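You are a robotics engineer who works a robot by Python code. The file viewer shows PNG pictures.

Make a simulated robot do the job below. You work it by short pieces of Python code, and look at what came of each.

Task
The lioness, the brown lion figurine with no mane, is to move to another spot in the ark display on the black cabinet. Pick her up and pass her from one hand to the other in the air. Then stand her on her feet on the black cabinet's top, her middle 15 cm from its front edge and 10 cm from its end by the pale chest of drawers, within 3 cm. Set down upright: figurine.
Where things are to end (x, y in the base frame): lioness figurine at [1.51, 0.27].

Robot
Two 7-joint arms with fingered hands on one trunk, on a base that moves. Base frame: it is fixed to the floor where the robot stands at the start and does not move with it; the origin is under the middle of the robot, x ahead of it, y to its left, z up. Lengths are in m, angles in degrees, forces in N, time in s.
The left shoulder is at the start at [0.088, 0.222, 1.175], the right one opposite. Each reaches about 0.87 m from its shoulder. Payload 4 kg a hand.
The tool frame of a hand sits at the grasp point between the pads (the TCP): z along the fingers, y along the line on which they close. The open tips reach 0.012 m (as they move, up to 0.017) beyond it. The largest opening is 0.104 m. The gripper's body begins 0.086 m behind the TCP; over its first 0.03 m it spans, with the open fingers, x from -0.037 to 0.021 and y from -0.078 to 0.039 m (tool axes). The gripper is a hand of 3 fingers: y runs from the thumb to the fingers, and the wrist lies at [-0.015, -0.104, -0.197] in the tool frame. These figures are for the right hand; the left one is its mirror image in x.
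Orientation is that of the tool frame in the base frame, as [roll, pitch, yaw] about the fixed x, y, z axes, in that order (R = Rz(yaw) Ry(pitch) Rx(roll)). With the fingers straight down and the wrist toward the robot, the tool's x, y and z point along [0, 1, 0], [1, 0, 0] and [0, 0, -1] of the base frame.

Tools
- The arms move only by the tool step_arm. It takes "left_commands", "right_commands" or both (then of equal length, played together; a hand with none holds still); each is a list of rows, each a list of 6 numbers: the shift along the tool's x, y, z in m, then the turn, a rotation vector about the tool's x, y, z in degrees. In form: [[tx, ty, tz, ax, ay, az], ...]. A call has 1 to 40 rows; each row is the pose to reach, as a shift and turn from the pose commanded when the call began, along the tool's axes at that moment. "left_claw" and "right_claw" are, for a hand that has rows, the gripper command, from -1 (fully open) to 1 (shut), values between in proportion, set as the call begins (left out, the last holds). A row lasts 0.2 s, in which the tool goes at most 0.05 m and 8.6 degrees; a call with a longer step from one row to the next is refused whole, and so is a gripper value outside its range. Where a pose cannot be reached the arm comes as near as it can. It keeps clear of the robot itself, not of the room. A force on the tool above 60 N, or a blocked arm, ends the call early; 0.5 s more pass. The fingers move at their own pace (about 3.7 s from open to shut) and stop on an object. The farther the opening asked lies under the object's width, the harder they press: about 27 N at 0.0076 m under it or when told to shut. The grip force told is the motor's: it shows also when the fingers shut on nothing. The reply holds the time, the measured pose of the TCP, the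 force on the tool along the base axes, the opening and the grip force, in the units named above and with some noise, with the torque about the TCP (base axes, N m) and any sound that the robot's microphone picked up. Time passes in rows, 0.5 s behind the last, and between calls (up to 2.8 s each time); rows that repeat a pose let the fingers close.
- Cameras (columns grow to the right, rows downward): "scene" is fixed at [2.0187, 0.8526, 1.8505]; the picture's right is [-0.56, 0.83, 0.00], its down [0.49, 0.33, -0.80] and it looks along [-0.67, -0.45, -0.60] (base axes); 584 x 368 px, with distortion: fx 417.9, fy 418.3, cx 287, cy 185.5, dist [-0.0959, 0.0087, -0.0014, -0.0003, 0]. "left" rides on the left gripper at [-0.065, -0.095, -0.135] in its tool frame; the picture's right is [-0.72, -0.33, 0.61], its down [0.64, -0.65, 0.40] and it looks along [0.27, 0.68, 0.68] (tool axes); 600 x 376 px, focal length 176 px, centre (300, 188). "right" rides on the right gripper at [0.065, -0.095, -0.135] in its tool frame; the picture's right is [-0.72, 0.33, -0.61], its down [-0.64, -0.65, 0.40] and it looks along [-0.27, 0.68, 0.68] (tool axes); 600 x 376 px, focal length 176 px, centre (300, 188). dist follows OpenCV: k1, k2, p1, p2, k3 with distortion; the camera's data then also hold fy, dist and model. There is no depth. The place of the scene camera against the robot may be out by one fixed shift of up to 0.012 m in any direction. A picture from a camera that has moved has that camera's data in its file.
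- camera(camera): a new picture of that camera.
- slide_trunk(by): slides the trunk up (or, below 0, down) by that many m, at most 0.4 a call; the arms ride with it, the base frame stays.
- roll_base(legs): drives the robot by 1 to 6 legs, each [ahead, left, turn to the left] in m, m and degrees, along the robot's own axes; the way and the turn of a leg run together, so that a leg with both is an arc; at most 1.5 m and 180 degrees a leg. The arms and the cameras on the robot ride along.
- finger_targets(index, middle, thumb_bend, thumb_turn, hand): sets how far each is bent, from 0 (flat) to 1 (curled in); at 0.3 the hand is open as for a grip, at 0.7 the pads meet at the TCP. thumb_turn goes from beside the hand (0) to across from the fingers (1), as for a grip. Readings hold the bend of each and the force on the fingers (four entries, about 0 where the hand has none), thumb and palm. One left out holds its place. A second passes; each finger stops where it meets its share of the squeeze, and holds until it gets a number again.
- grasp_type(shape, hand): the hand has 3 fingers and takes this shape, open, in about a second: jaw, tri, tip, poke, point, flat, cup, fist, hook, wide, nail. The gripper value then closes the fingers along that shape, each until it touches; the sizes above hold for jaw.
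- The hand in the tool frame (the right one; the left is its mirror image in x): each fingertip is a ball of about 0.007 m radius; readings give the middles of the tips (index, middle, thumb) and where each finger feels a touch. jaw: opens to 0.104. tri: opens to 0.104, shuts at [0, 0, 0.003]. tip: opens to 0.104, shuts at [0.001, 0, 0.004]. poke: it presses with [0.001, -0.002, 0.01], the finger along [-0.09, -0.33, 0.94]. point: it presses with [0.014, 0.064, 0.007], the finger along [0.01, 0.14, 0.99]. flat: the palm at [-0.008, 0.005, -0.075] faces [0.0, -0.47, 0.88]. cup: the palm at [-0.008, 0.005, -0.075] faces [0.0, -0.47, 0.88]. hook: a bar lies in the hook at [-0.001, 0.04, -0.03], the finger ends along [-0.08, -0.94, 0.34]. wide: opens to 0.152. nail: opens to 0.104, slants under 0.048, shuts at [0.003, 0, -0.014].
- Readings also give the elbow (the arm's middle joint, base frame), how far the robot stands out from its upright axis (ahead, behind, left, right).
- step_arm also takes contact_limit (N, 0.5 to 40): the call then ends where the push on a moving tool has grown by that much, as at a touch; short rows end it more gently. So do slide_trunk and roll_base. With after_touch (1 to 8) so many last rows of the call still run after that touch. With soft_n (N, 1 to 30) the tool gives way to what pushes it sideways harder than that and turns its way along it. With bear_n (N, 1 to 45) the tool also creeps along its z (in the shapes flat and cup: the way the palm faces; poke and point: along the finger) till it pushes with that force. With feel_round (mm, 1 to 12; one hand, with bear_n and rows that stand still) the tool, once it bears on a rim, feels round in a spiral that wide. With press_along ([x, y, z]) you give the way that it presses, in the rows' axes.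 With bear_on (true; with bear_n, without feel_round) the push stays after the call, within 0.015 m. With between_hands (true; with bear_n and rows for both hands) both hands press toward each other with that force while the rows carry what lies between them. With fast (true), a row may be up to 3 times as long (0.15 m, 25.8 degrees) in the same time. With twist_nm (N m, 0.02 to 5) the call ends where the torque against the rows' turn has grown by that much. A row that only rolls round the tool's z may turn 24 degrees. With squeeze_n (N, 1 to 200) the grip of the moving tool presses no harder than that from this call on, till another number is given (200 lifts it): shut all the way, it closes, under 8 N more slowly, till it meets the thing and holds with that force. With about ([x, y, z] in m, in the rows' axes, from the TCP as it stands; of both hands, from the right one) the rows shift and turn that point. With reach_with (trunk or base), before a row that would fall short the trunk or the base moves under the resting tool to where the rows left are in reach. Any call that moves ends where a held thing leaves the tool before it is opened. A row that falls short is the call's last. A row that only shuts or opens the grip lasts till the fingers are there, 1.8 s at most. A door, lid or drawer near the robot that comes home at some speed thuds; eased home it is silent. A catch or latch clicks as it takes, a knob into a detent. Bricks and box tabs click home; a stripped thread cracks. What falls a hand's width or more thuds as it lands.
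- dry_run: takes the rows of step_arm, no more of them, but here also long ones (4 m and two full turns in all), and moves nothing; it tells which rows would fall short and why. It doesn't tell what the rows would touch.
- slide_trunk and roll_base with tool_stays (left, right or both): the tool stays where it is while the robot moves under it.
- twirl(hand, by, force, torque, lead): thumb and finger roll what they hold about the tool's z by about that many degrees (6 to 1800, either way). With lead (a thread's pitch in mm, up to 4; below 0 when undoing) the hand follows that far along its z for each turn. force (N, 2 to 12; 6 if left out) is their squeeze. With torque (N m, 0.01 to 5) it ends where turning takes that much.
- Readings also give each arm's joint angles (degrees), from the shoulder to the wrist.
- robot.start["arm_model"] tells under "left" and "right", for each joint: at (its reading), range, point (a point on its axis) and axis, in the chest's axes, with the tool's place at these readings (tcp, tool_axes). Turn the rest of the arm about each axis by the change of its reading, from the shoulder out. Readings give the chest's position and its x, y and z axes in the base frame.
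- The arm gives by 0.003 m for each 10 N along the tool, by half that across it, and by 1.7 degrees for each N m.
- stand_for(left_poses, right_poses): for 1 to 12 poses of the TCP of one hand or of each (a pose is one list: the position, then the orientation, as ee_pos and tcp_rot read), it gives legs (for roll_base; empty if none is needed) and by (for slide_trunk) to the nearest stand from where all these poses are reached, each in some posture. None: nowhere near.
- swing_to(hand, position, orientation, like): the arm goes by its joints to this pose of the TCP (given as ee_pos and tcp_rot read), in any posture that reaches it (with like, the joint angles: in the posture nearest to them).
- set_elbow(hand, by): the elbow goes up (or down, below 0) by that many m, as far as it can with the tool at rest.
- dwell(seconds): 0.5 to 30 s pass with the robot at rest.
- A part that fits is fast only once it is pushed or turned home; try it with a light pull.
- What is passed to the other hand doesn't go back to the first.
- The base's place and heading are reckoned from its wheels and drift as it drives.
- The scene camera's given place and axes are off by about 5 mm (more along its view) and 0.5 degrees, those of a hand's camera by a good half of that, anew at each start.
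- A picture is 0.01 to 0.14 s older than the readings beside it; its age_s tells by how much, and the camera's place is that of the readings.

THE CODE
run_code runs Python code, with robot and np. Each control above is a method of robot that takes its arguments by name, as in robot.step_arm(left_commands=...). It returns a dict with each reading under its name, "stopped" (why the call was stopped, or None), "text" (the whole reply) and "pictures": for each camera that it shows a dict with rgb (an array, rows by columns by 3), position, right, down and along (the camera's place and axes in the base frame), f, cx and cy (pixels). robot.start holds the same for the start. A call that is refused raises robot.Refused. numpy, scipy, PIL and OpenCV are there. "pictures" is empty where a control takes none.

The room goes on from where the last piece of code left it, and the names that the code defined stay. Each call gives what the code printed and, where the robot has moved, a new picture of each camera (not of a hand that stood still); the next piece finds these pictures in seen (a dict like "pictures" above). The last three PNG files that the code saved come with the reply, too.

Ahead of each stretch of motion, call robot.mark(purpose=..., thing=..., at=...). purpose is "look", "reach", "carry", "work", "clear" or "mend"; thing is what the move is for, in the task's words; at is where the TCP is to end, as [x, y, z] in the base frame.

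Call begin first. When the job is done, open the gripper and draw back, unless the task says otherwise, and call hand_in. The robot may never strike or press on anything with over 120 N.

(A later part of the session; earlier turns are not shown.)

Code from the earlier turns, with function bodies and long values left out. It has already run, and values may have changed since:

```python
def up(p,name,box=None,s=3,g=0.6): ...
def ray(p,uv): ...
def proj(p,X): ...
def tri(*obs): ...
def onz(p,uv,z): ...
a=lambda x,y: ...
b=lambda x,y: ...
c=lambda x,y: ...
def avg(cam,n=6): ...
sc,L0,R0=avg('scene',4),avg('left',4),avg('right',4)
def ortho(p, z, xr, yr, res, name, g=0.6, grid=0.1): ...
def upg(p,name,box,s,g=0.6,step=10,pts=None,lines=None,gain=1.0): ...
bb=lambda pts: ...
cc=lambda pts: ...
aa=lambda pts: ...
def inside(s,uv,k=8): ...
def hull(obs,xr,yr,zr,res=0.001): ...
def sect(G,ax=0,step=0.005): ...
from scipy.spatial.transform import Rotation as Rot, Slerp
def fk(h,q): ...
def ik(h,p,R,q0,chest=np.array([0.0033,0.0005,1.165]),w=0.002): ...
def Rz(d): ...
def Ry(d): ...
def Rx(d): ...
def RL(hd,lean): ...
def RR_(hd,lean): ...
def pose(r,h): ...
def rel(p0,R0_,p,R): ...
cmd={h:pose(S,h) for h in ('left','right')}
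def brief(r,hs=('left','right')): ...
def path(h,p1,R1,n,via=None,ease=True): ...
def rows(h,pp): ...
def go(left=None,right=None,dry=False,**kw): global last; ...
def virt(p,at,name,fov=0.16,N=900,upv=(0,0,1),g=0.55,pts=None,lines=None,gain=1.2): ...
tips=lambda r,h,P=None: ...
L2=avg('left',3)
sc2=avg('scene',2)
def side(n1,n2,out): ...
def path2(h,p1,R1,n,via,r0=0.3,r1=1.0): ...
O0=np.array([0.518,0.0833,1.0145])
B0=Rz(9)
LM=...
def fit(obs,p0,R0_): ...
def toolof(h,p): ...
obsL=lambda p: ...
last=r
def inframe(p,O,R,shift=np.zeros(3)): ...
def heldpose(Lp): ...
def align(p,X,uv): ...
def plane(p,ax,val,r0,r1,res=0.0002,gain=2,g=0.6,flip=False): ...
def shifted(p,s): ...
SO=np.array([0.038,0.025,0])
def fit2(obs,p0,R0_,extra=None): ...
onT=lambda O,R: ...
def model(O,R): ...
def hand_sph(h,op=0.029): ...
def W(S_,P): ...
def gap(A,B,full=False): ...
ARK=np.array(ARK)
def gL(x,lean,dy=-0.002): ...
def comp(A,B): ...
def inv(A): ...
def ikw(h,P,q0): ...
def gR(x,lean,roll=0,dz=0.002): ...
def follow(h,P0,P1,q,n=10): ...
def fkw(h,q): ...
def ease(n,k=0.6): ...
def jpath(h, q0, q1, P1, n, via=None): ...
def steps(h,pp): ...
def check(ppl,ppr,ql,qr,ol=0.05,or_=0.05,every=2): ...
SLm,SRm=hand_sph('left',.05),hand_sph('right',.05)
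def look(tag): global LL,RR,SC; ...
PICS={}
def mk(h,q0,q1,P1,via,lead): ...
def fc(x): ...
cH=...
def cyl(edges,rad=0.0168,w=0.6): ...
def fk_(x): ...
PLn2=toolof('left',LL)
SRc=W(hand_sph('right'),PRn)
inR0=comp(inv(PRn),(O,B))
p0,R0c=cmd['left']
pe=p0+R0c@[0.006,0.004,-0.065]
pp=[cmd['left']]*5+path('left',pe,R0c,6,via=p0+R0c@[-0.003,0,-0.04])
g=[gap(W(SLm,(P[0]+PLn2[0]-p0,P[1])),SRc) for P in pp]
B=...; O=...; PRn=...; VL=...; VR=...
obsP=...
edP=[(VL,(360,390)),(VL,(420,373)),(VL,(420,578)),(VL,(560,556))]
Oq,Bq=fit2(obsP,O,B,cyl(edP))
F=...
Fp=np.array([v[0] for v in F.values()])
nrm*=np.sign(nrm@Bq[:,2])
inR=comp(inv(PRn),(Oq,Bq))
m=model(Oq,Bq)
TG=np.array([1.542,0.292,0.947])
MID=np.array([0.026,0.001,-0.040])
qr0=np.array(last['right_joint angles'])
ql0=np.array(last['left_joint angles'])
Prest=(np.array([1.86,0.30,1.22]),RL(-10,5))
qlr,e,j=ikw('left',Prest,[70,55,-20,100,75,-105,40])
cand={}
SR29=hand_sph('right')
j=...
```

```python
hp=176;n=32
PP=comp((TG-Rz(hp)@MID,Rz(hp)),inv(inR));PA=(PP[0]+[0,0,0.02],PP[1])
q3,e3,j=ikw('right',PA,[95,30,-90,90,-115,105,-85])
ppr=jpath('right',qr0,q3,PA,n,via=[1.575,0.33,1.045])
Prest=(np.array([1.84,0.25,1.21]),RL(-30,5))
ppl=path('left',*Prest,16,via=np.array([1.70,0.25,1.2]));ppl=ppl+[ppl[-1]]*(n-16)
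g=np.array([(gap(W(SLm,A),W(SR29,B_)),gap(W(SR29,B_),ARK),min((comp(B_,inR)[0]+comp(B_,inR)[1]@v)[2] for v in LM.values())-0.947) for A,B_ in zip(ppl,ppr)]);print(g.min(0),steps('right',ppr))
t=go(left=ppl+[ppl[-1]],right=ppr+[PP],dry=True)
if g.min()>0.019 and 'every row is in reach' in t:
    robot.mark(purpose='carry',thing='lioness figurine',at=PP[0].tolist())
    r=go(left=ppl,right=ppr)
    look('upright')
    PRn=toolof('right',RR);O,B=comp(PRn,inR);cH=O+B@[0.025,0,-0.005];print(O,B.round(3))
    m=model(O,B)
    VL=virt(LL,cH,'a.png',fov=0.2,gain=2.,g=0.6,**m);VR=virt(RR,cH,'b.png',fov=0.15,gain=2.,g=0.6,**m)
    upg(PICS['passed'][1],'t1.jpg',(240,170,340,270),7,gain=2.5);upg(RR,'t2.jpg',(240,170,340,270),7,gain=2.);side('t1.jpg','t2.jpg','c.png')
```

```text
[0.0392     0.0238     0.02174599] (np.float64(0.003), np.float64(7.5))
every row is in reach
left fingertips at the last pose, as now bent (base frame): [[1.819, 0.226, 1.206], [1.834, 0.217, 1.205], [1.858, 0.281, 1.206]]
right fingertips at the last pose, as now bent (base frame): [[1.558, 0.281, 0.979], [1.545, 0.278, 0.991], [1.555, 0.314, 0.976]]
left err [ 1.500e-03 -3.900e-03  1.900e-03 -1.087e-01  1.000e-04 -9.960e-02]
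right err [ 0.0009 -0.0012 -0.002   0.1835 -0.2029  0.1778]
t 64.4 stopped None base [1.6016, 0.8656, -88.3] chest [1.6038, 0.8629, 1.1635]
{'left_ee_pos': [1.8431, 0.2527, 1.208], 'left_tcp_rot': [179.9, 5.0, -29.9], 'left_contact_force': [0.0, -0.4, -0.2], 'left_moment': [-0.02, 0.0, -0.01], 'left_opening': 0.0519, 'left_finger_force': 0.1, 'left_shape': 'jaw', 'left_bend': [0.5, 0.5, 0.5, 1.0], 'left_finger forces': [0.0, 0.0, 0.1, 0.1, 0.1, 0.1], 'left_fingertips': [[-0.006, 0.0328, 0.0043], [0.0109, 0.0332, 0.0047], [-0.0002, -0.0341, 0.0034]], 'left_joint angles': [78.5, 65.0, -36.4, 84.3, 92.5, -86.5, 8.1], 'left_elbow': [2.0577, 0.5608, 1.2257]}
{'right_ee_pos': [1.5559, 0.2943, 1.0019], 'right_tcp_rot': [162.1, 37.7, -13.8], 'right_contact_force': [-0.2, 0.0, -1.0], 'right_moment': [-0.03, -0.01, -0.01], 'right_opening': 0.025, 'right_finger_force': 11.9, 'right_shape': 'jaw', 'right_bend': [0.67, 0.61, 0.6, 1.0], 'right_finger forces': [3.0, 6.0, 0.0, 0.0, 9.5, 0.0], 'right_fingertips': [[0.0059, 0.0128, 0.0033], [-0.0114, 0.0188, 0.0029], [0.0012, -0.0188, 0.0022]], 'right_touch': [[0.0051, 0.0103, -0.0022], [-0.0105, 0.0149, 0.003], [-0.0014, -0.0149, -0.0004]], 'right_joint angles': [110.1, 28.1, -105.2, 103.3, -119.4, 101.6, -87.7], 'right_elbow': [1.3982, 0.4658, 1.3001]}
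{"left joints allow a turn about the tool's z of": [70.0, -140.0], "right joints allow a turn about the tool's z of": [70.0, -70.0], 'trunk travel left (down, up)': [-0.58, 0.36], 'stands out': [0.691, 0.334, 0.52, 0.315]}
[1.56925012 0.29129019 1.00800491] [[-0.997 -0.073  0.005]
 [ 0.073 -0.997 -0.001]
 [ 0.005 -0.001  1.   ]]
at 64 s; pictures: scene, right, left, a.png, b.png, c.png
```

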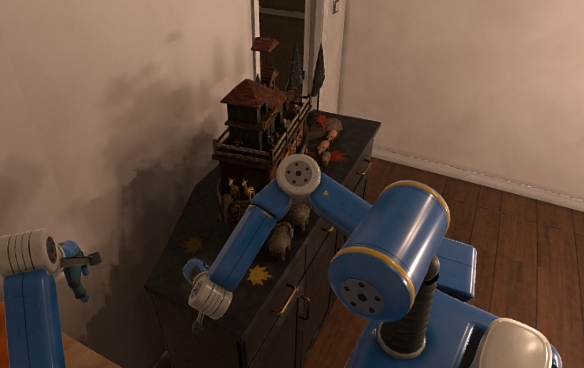

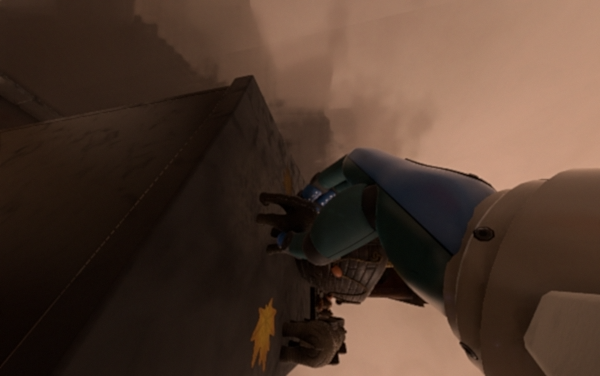

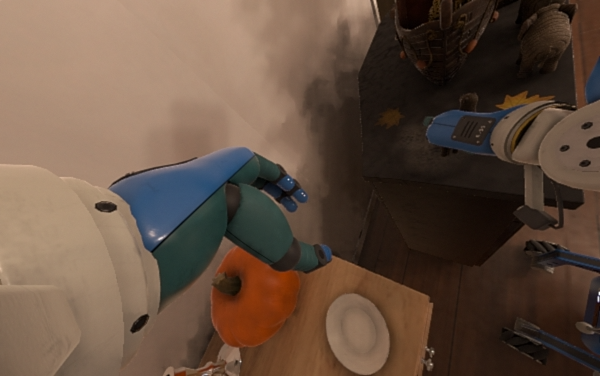

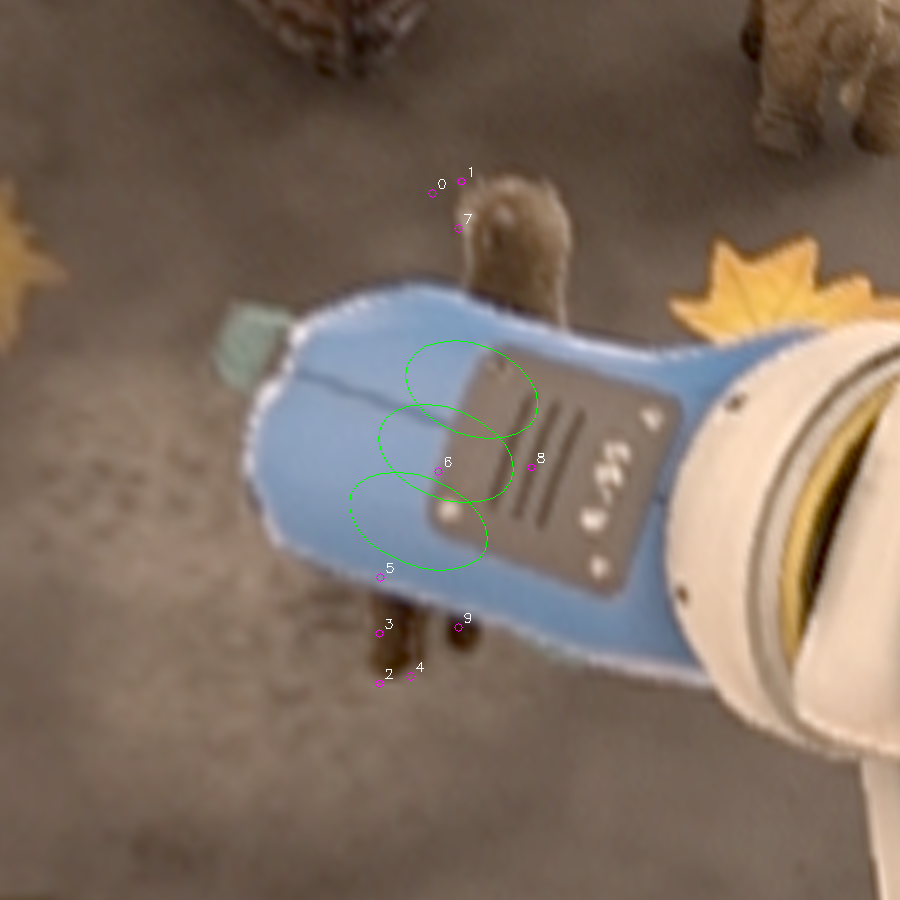

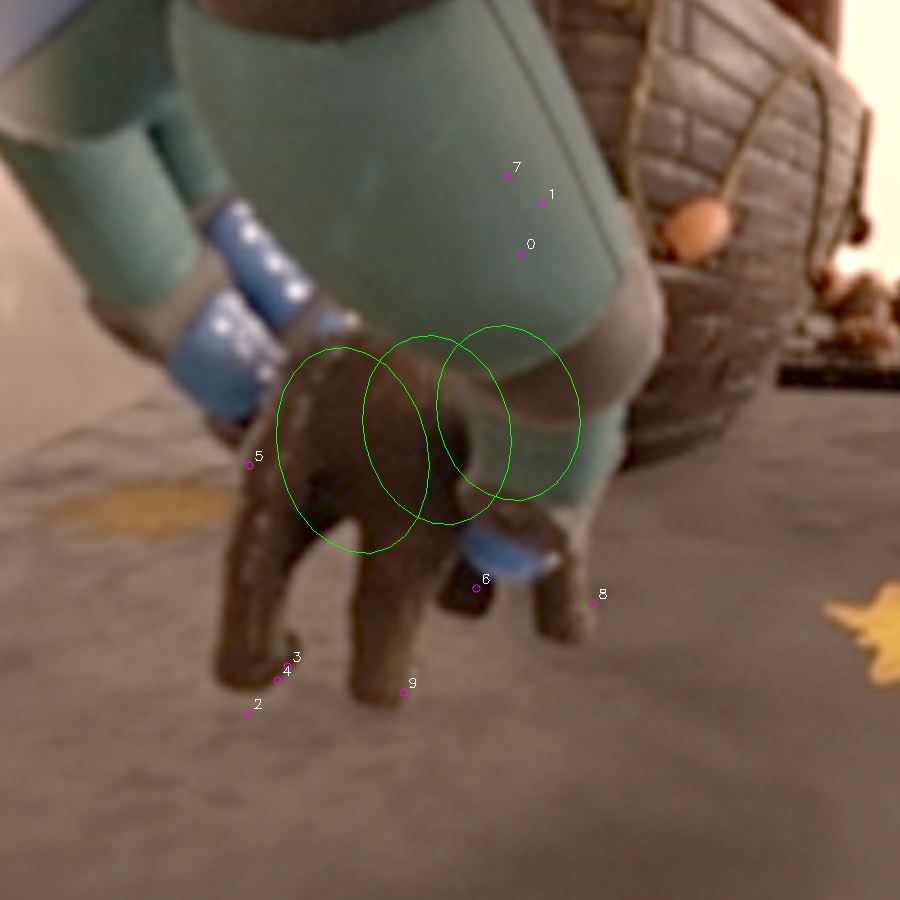

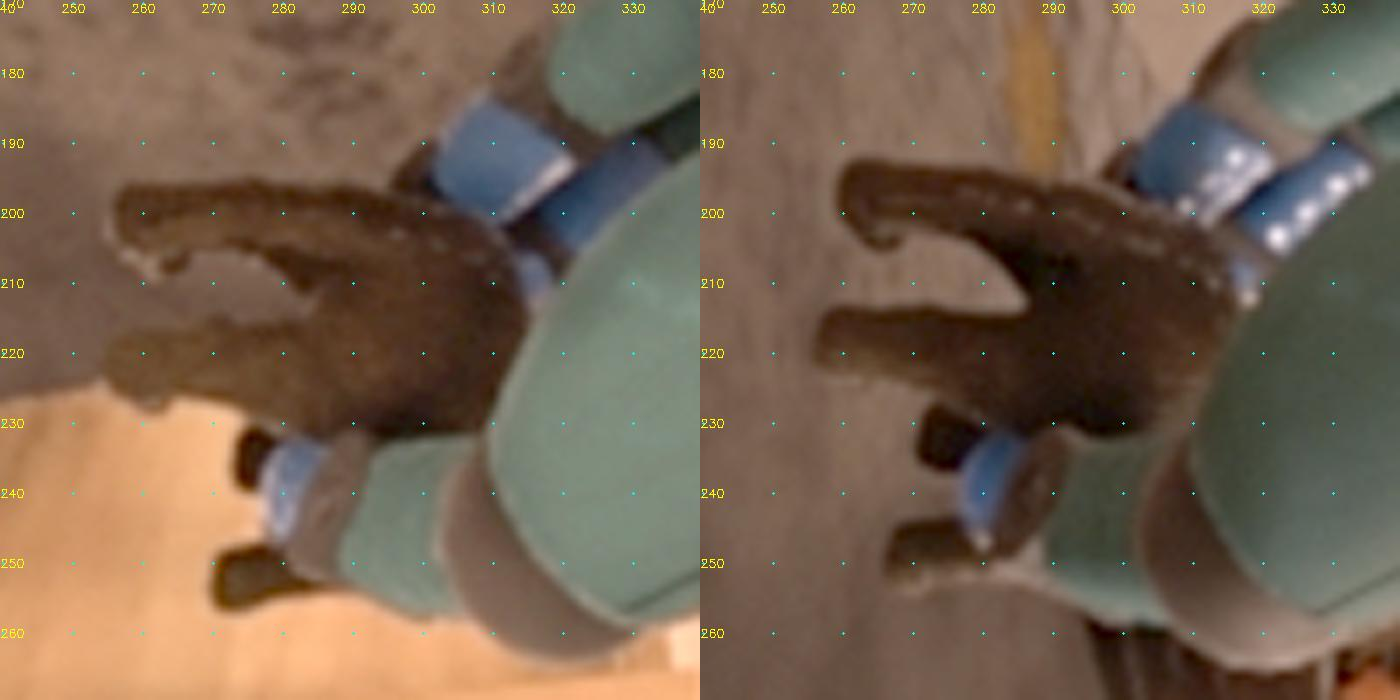

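```python
Rq=PICS['passed'][1]
def lift3(uv,X):
    o,d=ray(Rq,uv);Xw=Oq+Bq@np.array(X);return Bq.T@(o+d*((Xw-o)@d)-Oq)
cor=[('s_hl',(256.3,198),(259.3,194.5),[-0.017,0.005,-0.039]),('s_ht',(264.5,207.5),(266,203.5),[-0.005,0.006,-0.035]),('s_hr',(254.5,221.5),(256,218),[-0.0045,-0.013,-0.0387]),('s_ff',(273,235.5),(270.7,232.5),[0.0405,0.004,-0.0375]),('s_fr',(270,252.5),(266,249),[0.049,-0.0116,-0.04]),('s_cr',(284.5,213),(286.3,212),[-0.008,-0.002,-0.012])]
for k,u0,u1,X in cor:LM[k]=lift3(u0,X);print(k,LM[k].round(4))
ax=O+B@[0.02,0,0]
obsU=[(RR,k,u1,1) for k,u0,u1,X in cor]+[(VL,'s_hr',(462,645),.3),(VL,'s_hl',(390,672),.3)]
Ou,Bu=fit2(obsU,O,B,lambda O_,R_:500*(O_+R_@[0.02,0,0]-ax))
print(Ou,Bu.round(3),sep='\n')
Fw=np.array([Ou+Bu@LM[k] for k in ('s_hl','s_hr','s_ff','s_fr')]);print(Fw.round(4))
Fl=np.array([LM[k] for k in ('s_hl','s_hr','s_ff','s_fr')]);nn=np.linalg.svd(Fl-Fl.mean(0))[2][2];nn*=np.sign(nn[2]);print('sole normal',nn.round(3),(Fl-Fl.mean(0))@nn)
m=model(Ou,Bu)
virt(LL,cH,'a.png',fov=0.2,gain=2.,g=0.6,**m);virt(RR,cH,'b.png',fov=0.15,gain=2.,g=0.6,**m)
# the same points on her as she first stood
m=model(O0,B0);virt(L2,[0.53,0.085,1.01],'t1.jpg',N=700,fov=0.13,**m);virt(shifted(sc2,[0,0,0.0015]),[0.53,0.085,1.01],'t2.jpg',N=700,fov=0.13,gain=2.,**m);side('t1.jpg','t2.jpg','c.png')
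```

```text
s_hl [-0.0162  0.0051 -0.0377]
s_ht [-0.0033  0.0051 -0.0336]
s_hr [-0.0041 -0.013  -0.0381]
s_ff [ 0.0407  0.0041 -0.0369]
s_fr [ 0.0494 -0.0117 -0.0393]
s_cr [-0.0048 -0.0051 -0.0112]
res mm [0.2 0.8 0.3 0.3 0.3 0.5 1.  1.6] [ 0.  -0.1 -0.1] rot [1.4 6.2 1. ]
[1.56918048 0.29154099 1.00998226]
[[-0.993 -0.058 -0.101]
 [ 0.055 -0.998  0.031]
 [-0.103  0.025  0.994]]
[[1.5888 0.2843 0.9743]
 [1.5779 0.3031 0.9722]
 [1.5323 0.2885 0.9692]
 [1.5248 0.3047 0.9655]]
sole normal [ 0.004 -0.077  0.997] [-0.00048796  0.00050801  0.0005554  -0.00057545]
at 64 s; pictures: a.png, b.png, c.png
```

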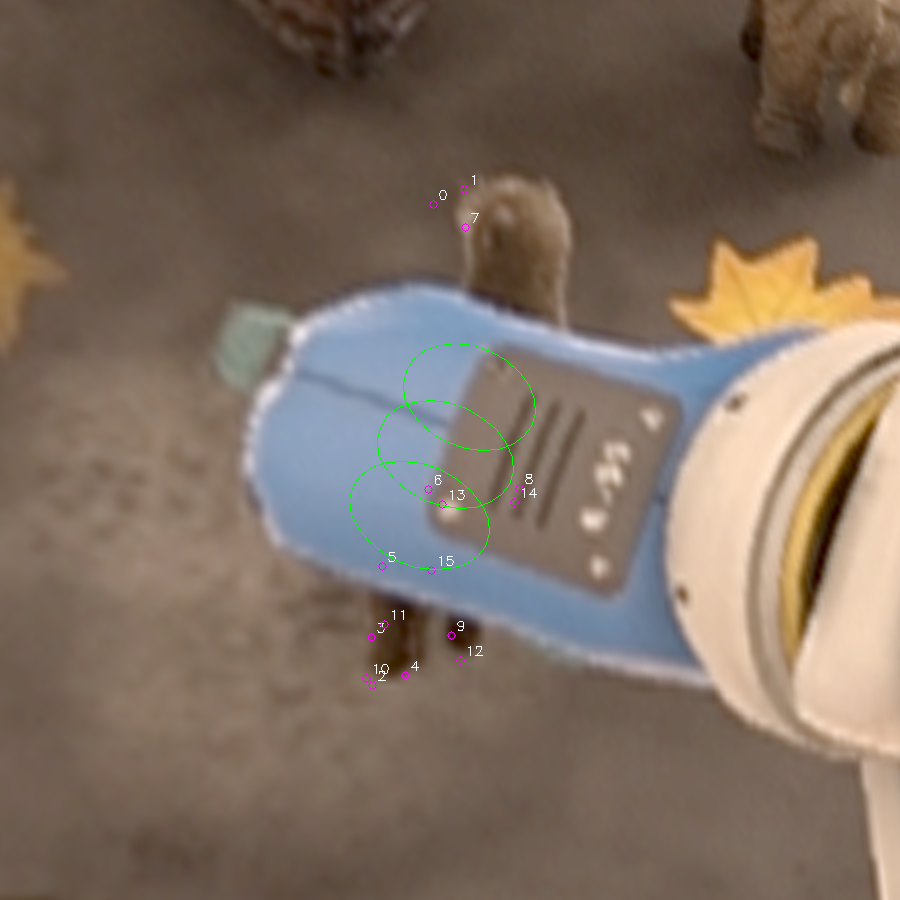

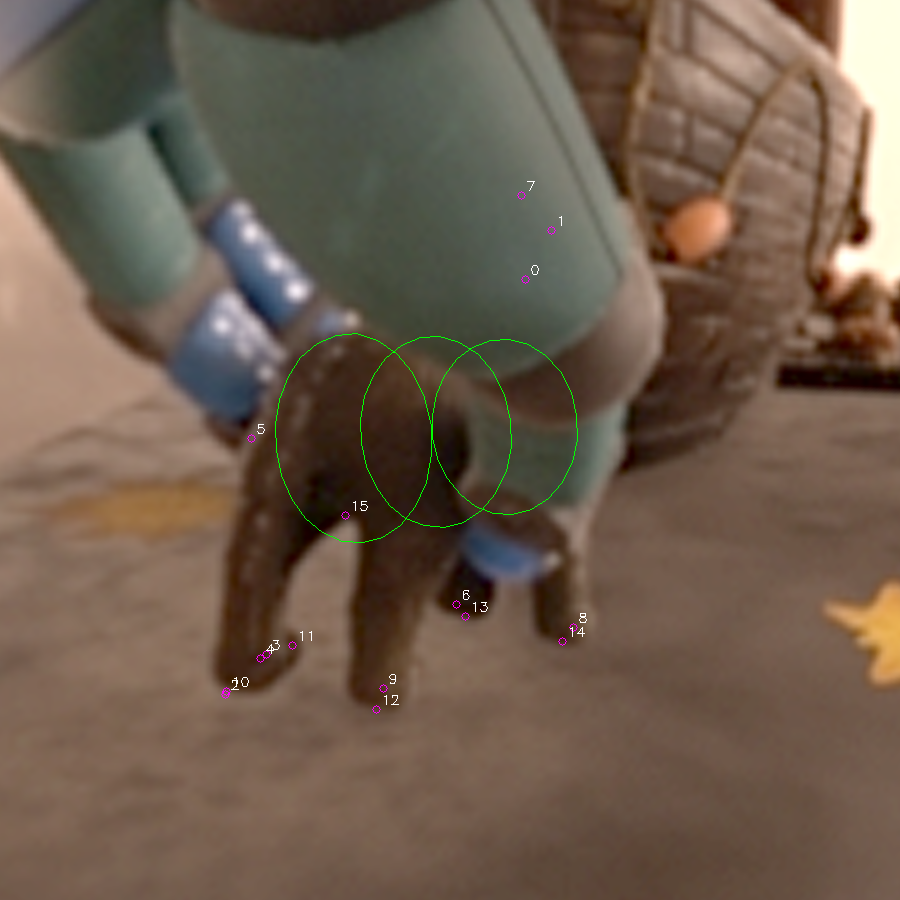

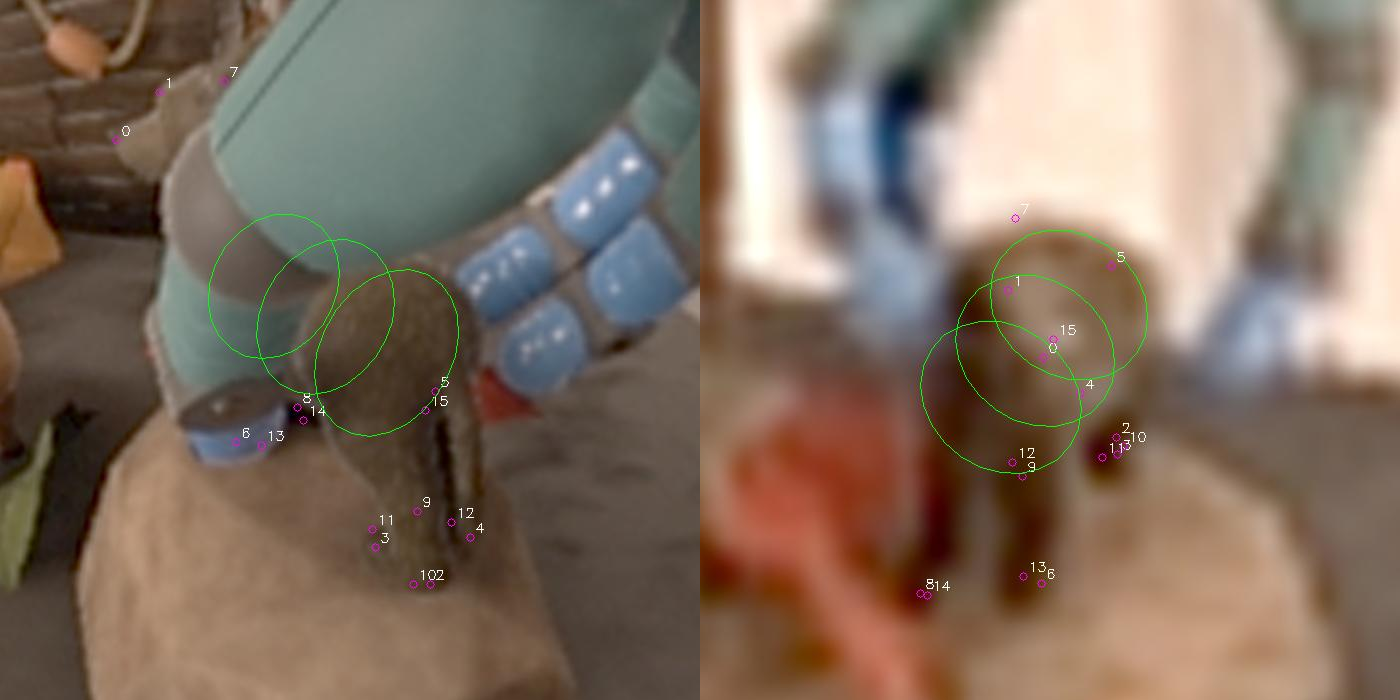

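```python
Bt=Bu@Rx(3.0);Ot=Ou
inR=comp(inv(PRn),(Ot,Bt))
Fs=(Fw-Ot)@Bt;print(Fs.round(4))
MID=np.array([0.026,-0.001,Fs[:,2].mean()])
hp=177
PP=comp((TG-Rz(hp)@MID,Rz(hp)),inv(inR))
dP=cmd['right'][0]-PRn[0];dR=PRn[1].T@cmd['right'][1]
PPc=(PP[0]+dP,PP[1]@dR)
pp=path('right',PPc[0]+[0,0,0.004],PPc[1],5)+[(PPc[0]+[0,0,z],PPc[1]) for z in np.arange(0.0028,-0.0062,-0.0012)]
if 'every row is in reach' in go(right=pp,dry=True):
    robot.mark(purpose='carry',thing='lioness figurine',at=PP[0].tolist())
    r=go(right=pp,contact_limit=2.5)
    look('down')
    PRn=toolof('right',RR);O,B=comp(PRn,inR);print((O+Fs@B.T).round(4))
    cH=O+B@[0.025,0,-0.005];m=model(O,B@Rx(-3))
    VL=virt(LL,cH,'a.png',fov=0.2,gain=2.,g=0.6,**m);VR=virt(RR,cH,'b.png',fov=0.15,gain=2.,g=0.6,**m)
    upg(PICS['upright'][1],'t1.jpg',(240,170,340,270),7,gain=2.);upg(RR,'t2.jpg',(240,170,340,270),7,gain=2.);side('t1.jpg','t2.jpg','c.png')
```

```text
[[-0.0162  0.0032 -0.0379]
 [-0.0041 -0.015  -0.0374]
 [ 0.0407  0.0022 -0.0371]
 [ 0.0494 -0.0137 -0.0386]]
every row is in reach
right fingertips at the last pose, as now bent (base frame): [[1.556, 0.279, 0.969], [1.544, 0.276, 0.982], [1.553, 0.312, 0.968]]
right err [-0.005  -0.0003 -0.0083  0.0932  0.1738  0.0451]
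t 66.8 stopped stopped in row 10 (right hand): the force on the tool changed by as much as was asked; the commanded pose now lies on the row's line, as far along as the tool got base [1.6016, 0.8656, -88.3] chest [1.6041, 0.8632, 1.1635]
{'right_ee_pos': [1.5543, 0.2934, 0.9812], 'right_tcp_rot': [166.8, 43.9, -10.1], 'right_contact_force': [0.2, -0.7, 0.6], 'right_moment': [0.0, 0.03, 0.01], 'right_opening': 0.0251, 'right_finger_force': 11.7, 'right_shape': 'jaw', 'right_bend': [0.67, 0.61, 0.6, 1.0], 'right_finger forces': [2.9, 6.6, 0.0, 0.1, 9.0, 0.1], 'right_fingertips': [[0.0061, 0.0121, 0.003], [-0.0114, 0.0198, 0.0039], [-0.001, -0.0189, 0.0019]], 'right_touch': [[0.0062, 0.0121, -0.0042], [-0.0109, 0.0153, 0.0024], [-0.0029, -0.0156, -0.0004]], 'right_joint angles': [108.6, 24.7, -107.2, 98.9, -118.0, 101.2, -93.6], 'right_elbow': [1.4127, 0.4649, 1.2841]}
{"right joints allow a turn about the tool's z of": [60.0, -60.0], 'trunk travel left (down, up)': [-0.58, 0.36], 'stands out': [0.691, 0.334, 0.52, 0.315], 'stopped in row 10 (right hand)': "the force on the tool changed by as much as was asked; the commanded pose now lies on the row's line, as far along as the tool got"}
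[[1.5851 0.2873 0.9493]
 [1.5739 0.3061 0.9497]
 [1.5283 0.2912 0.9497]
 [1.5204 0.3076 0.9481]]
at 67 s; pictures: scene, right, a.png, b.png, c.png
```

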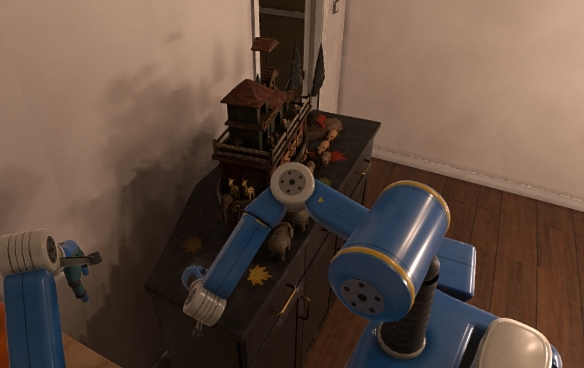

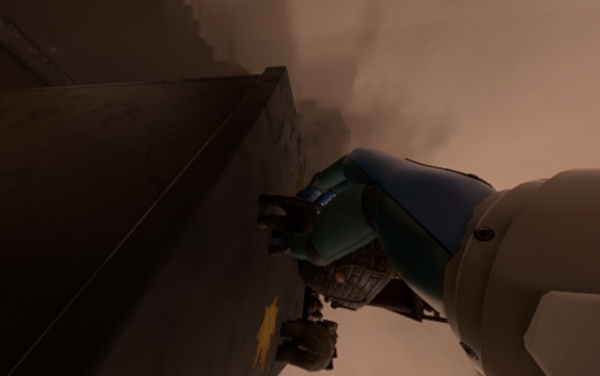

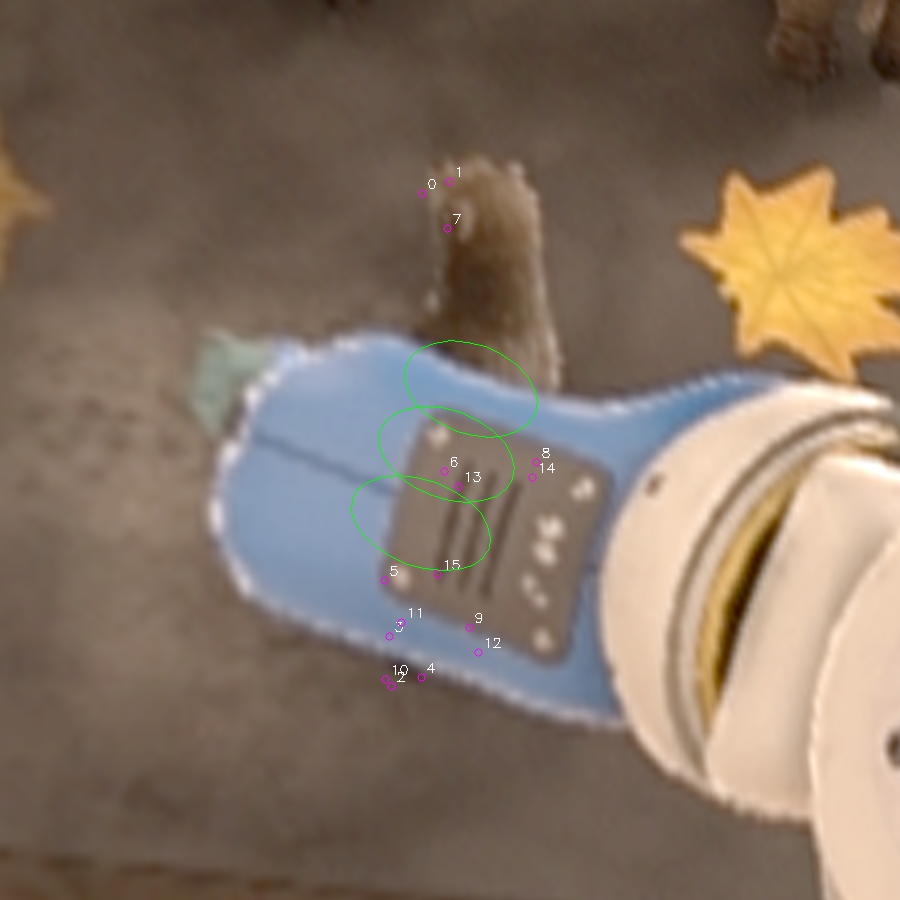

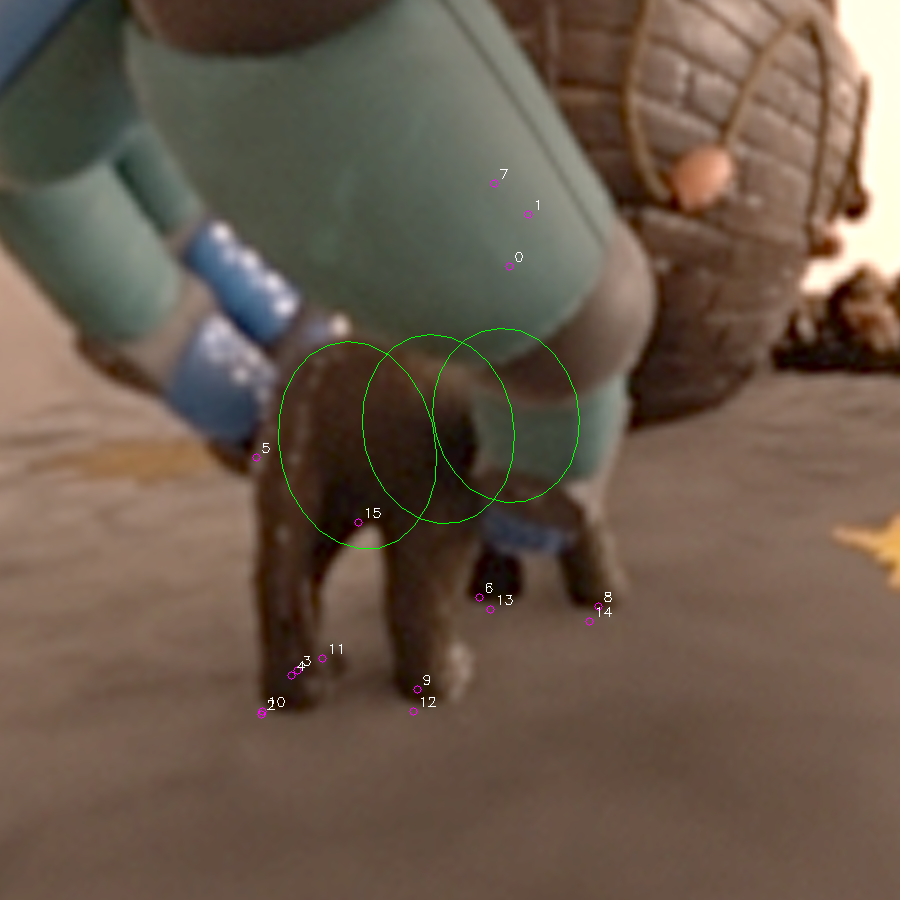

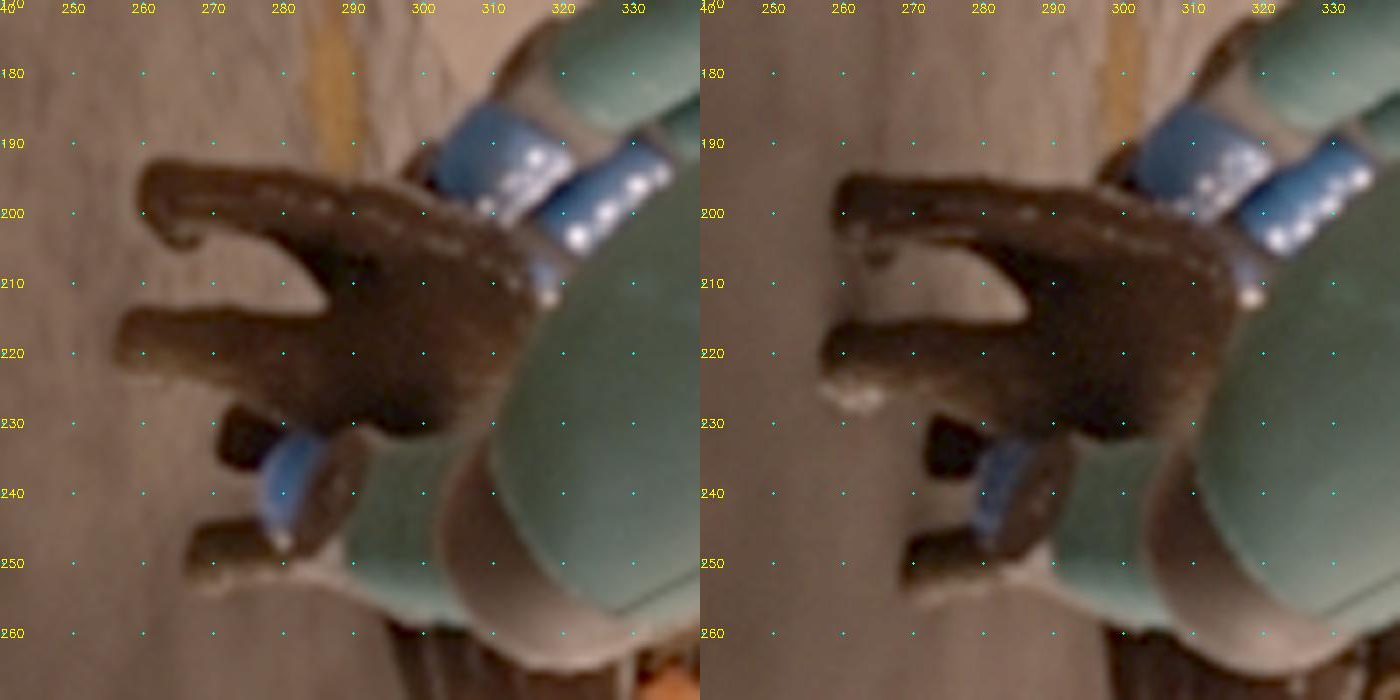

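```python
robot.mark(purpose='clear',thing='lioness figurine',at=cmd['right'][0].tolist())
r=go(right=[cmd['right']],right_claw=-0.2)
look('open')
VL=virt(LL,cH,'a.png',fov=0.2,gain=2.,g=0.6,**m);VR=virt(RR,cH,'b.png',fov=0.15,gain=2.,g=0.6,**m)
```

```text
right err [ 0.0001 -0.0003  0.0002 -0.0307 -0.0165  0.0701]
t 68.1 stopped None base [1.6016, 0.8656, -88.3] chest [1.6041, 0.8632, 1.1635]
{'right_ee_pos': [1.5542, 0.2937, 0.9809], 'right_tcp_rot': [166.7, 43.9, -10.2], 'right_contact_force': [-1.1, -0.2, 0.1], 'right_mean force': [-0.1, -0.19, -0.23], 'right_moment': [0.02, 0.0, 0.02], 'right_opening': 0.0607, 'right_finger_force': 0.1, 'right_shape': 'jaw', 'right_bend': [0.46, 0.46, 0.48, 0.99], 'right_finger forces': [0.0, 0.0, 0.0, 0.0, 0.0, 0.0], 'right_fingertips': [[0.006, 0.0383, 0.0034], [-0.0118, 0.0383, 0.0036], [-0.0002, -0.0395, 0.0023]], 'right_joint angles': [108.5, 24.6, -107.2, 98.9, -118.0, 101.2, -93.4], 'right_elbow': [1.4127, 0.4649, 1.2841]}
{"right joints allow a turn about the tool's z of": [60.0, -60.0], 'trunk travel left (down, up)': [-0.58, 0.36], 'stands out': [0.691, 0.334, 0.52, 0.315]}
at 68 s; pictures: scene, right, a.png, b.png
```

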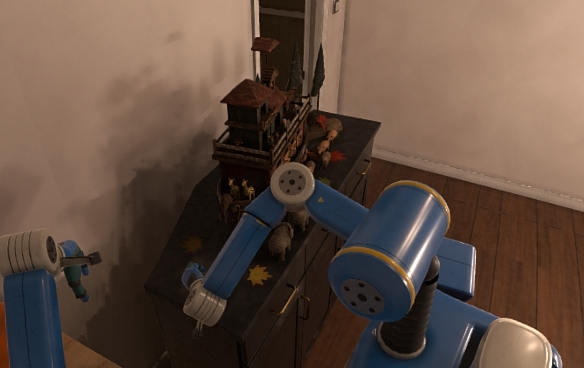

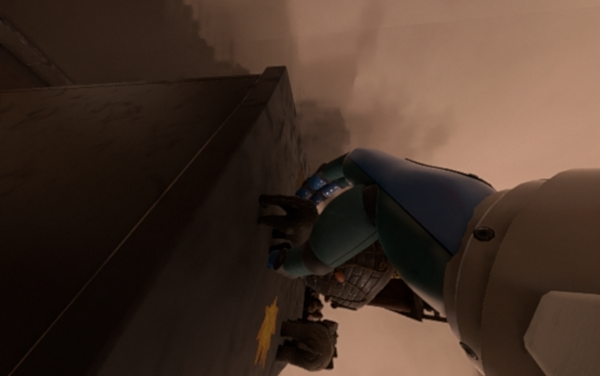

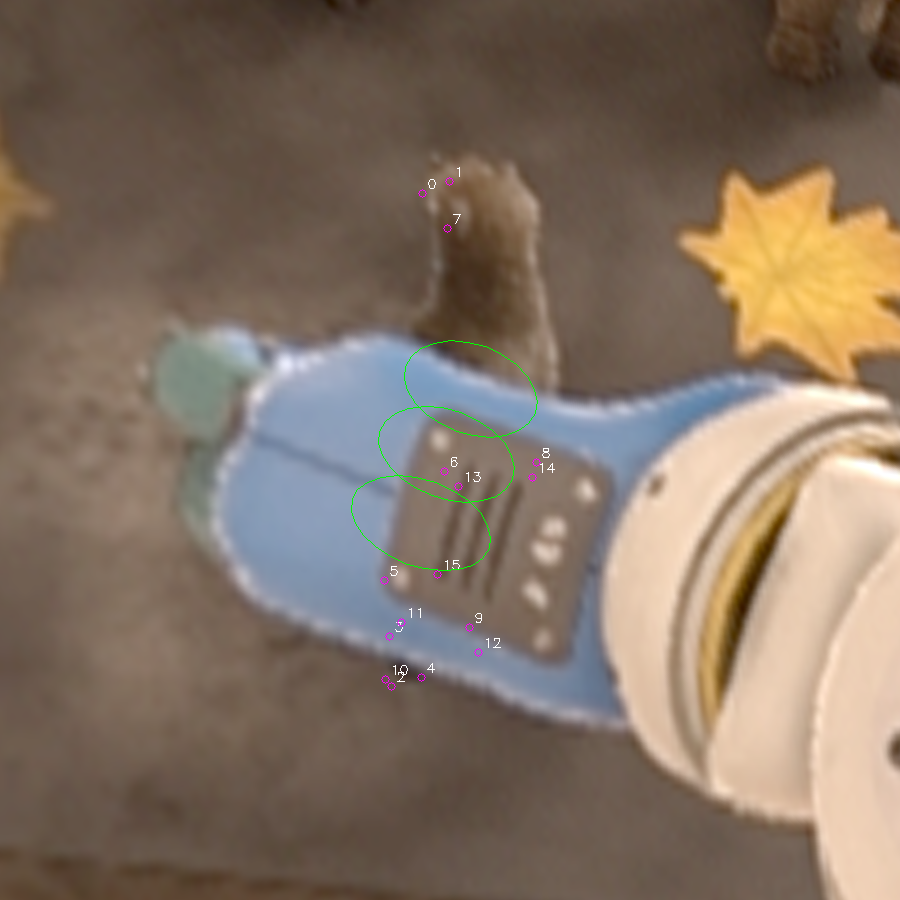

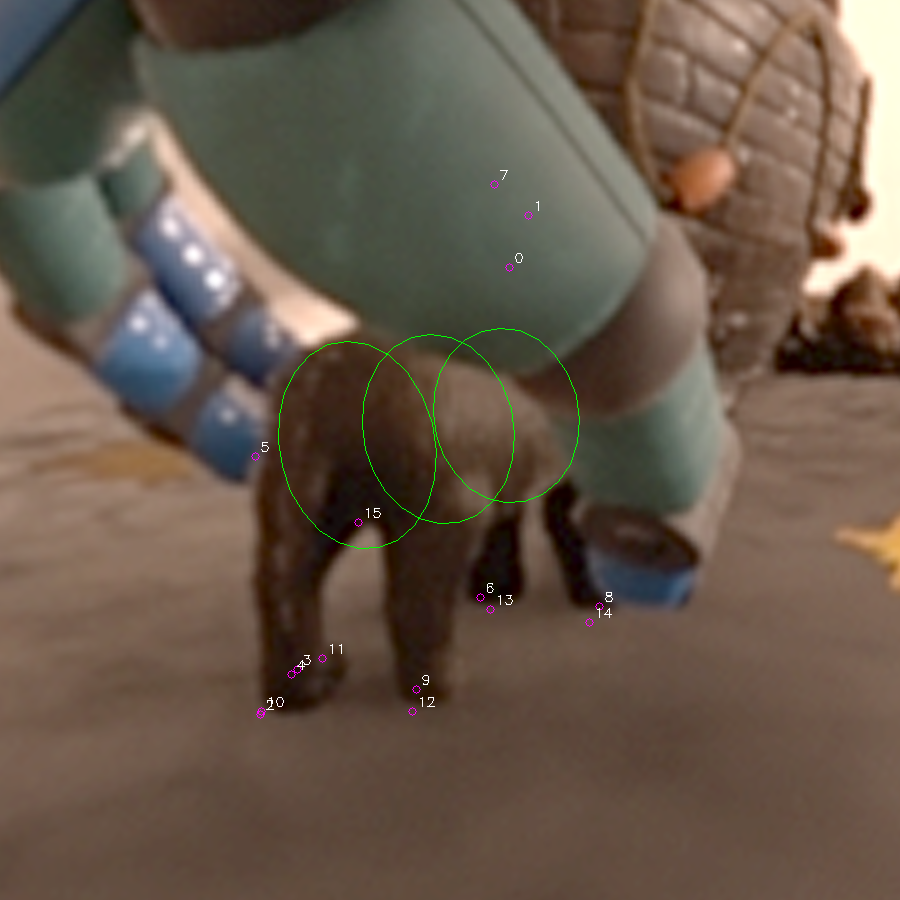

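```python
Pend=(np.array([1.55,0.385,1.18]),RL(-5,10))
pp=path2('right',*Pend,14,via=np.array([1.58,0.29,1.12]),r0=0.3)
check([cmd['left']]*len(pp),pp,last['left_joint angles'],last['right_joint angles'],or_=0.1,every=3)
LS=np.array([np.r_[O+B@[x,0,0],0.018] for x in np.arange(-0.004,0.046,0.006)]+[np.r_[O+B@[0.06,0.005,0.028],0.02]])
g=min(gap(W(hand_sph('right',0.06),P),LS) for P in pp);print('to lioness',g)
if g>0.008 and 'every row is in reach' in go(right=pp,dry=True):
    robot.mark(purpose='clear',thing='lioness figurine',at=Pend[0].tolist())
    r=go(right=pp,right_claw=-1.0)
    look('end')
    VL=virt(LL,cH,'t1.jpg',N=700,fov=0.2,gain=2.,g=0.6,**m);VS=virt(SC,cH-SO,'t2.jpg',N=700,fov=0.2,gain=2.5,g=0.6,pts=[[1.51,0.27,0.946],[1.51,0.27,0.985]],lines=[[[1.51+.03*np.cos(u),.27+.03*np.sin(u),0.946] for u in np.linspace(0,6.283,40)]]);side('t1.jpg','t2.jpg','a.png')
    ortho(LL,0.947,(1.3,1.75),(0.05,0.52),0.0005,'b.png',grid=0.05,g=0.5)
    upg(sc,'t1.jpg',(140,30,390,340),3,step=50,gain=1.5);upg(SC,'t2.jpg',(140,30,390,340),3,step=50,gain=1.5);side('t1.jpg','t2.jpg','c.png')
```

```text
0 LR 0.176 Lark 0.3657 Rark 0.1347 arm 0.1388 low 1.198 0.971 [ 79.  64. -37.  83.  92. -86.   7.] 0.0 [ 109.   24. -107.   98. -117.  101.  -95.] 0.0
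3 LR 0.16 Lark 0.3657 Rark 0.1258 arm 0.1509 low 1.198 1.021 [ 79.  64. -37.  83.  92. -86.   7.] 0.0 [ 114.   26. -103.   98. -114.  103.  -99.] 0.0
6 LR 0.1326 Lark 0.3657 Rark 0.1032 arm 0.1591 low 1.198 1.082 [ 79.  64. -37.  83.  92. -86.   7.] 0.0 [ 118.   34.  -96.  102. -108.  103. -100.] 0.0
9 LR 0.1576 Lark 0.3657 Rark 0.0984 arm 0.1707 low 1.198 1.133 [ 79.  64. -37.  83.  92. -86.   7.] 0.0 [ 119.   46.  -87.  109. -100.  100.  -98.] 0.0
12 LR 0.1789 Lark 0.3657 Rark 0.1062 arm 0.1841 low 1.198 1.164 [ 79.  64. -37.  83.  92. -86.   7.] 0.0 [119.  55. -81. 115. -93.  97. -95.] 0.0
13 LR 0.1847 Lark 0.3657 Rark 0.1085 arm 0.1875 low 1.198 1.168 [ 79.  64. -37.  83.  92. -86.   7.] 0.0 [119.  57. -80. 116. -91.  96. -94.] 0.0
to lioness 0.0105
every row is in reach
right fingertips at the last pose, as now bent (base frame): [[1.552, 0.347, 1.174], [1.535, 0.348, 1.177], [1.553, 0.424, 1.176]]
right err [-0.0005 -0.001   0.0023  0.0175 -0.2     0.0985]
t 71.5 stopped None base [1.6016, 0.8656, -88.3] chest [1.6035, 0.864, 1.1636]
{'right_ee_pos': [1.5492, 0.3861, 1.1778], 'right_tcp_rot': [180.0, 10.2, -5.1], 'right_contact_force': [1.0, 0.2, 0.0], 'right_moment': [0.02, 0.01, 0.03], 'right_opening': 0.0983, 'right_finger_force': 0.2, 'right_shape': 'jaw', 'right_bend': [0.3, 0.3, 0.34, 0.97], 'right_finger forces': [0.0, 0.1, 0.1, 0.0, 0.1, 0.0], 'right_fingertips': [[0.0052, 0.0581, 0.0025], [-0.0109, 0.0597, 0.0041], [0.0003, -0.0606, 0.0004]], 'right_joint angles': [122.5, 57.9, -83.6, 117.4, -89.7, 93.3, -93.9], 'right_elbow': [1.2626, 0.5502, 1.3881]}
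{"right joints allow a turn about the tool's z of": [310.0, -70.0], 'trunk travel left (down, up)': [-0.58, 0.36], 'stands out': [0.691, 0.334, 0.519, 0.415]}
at 71 s; pictures: scene, right, a.png, b.png, c.png
```

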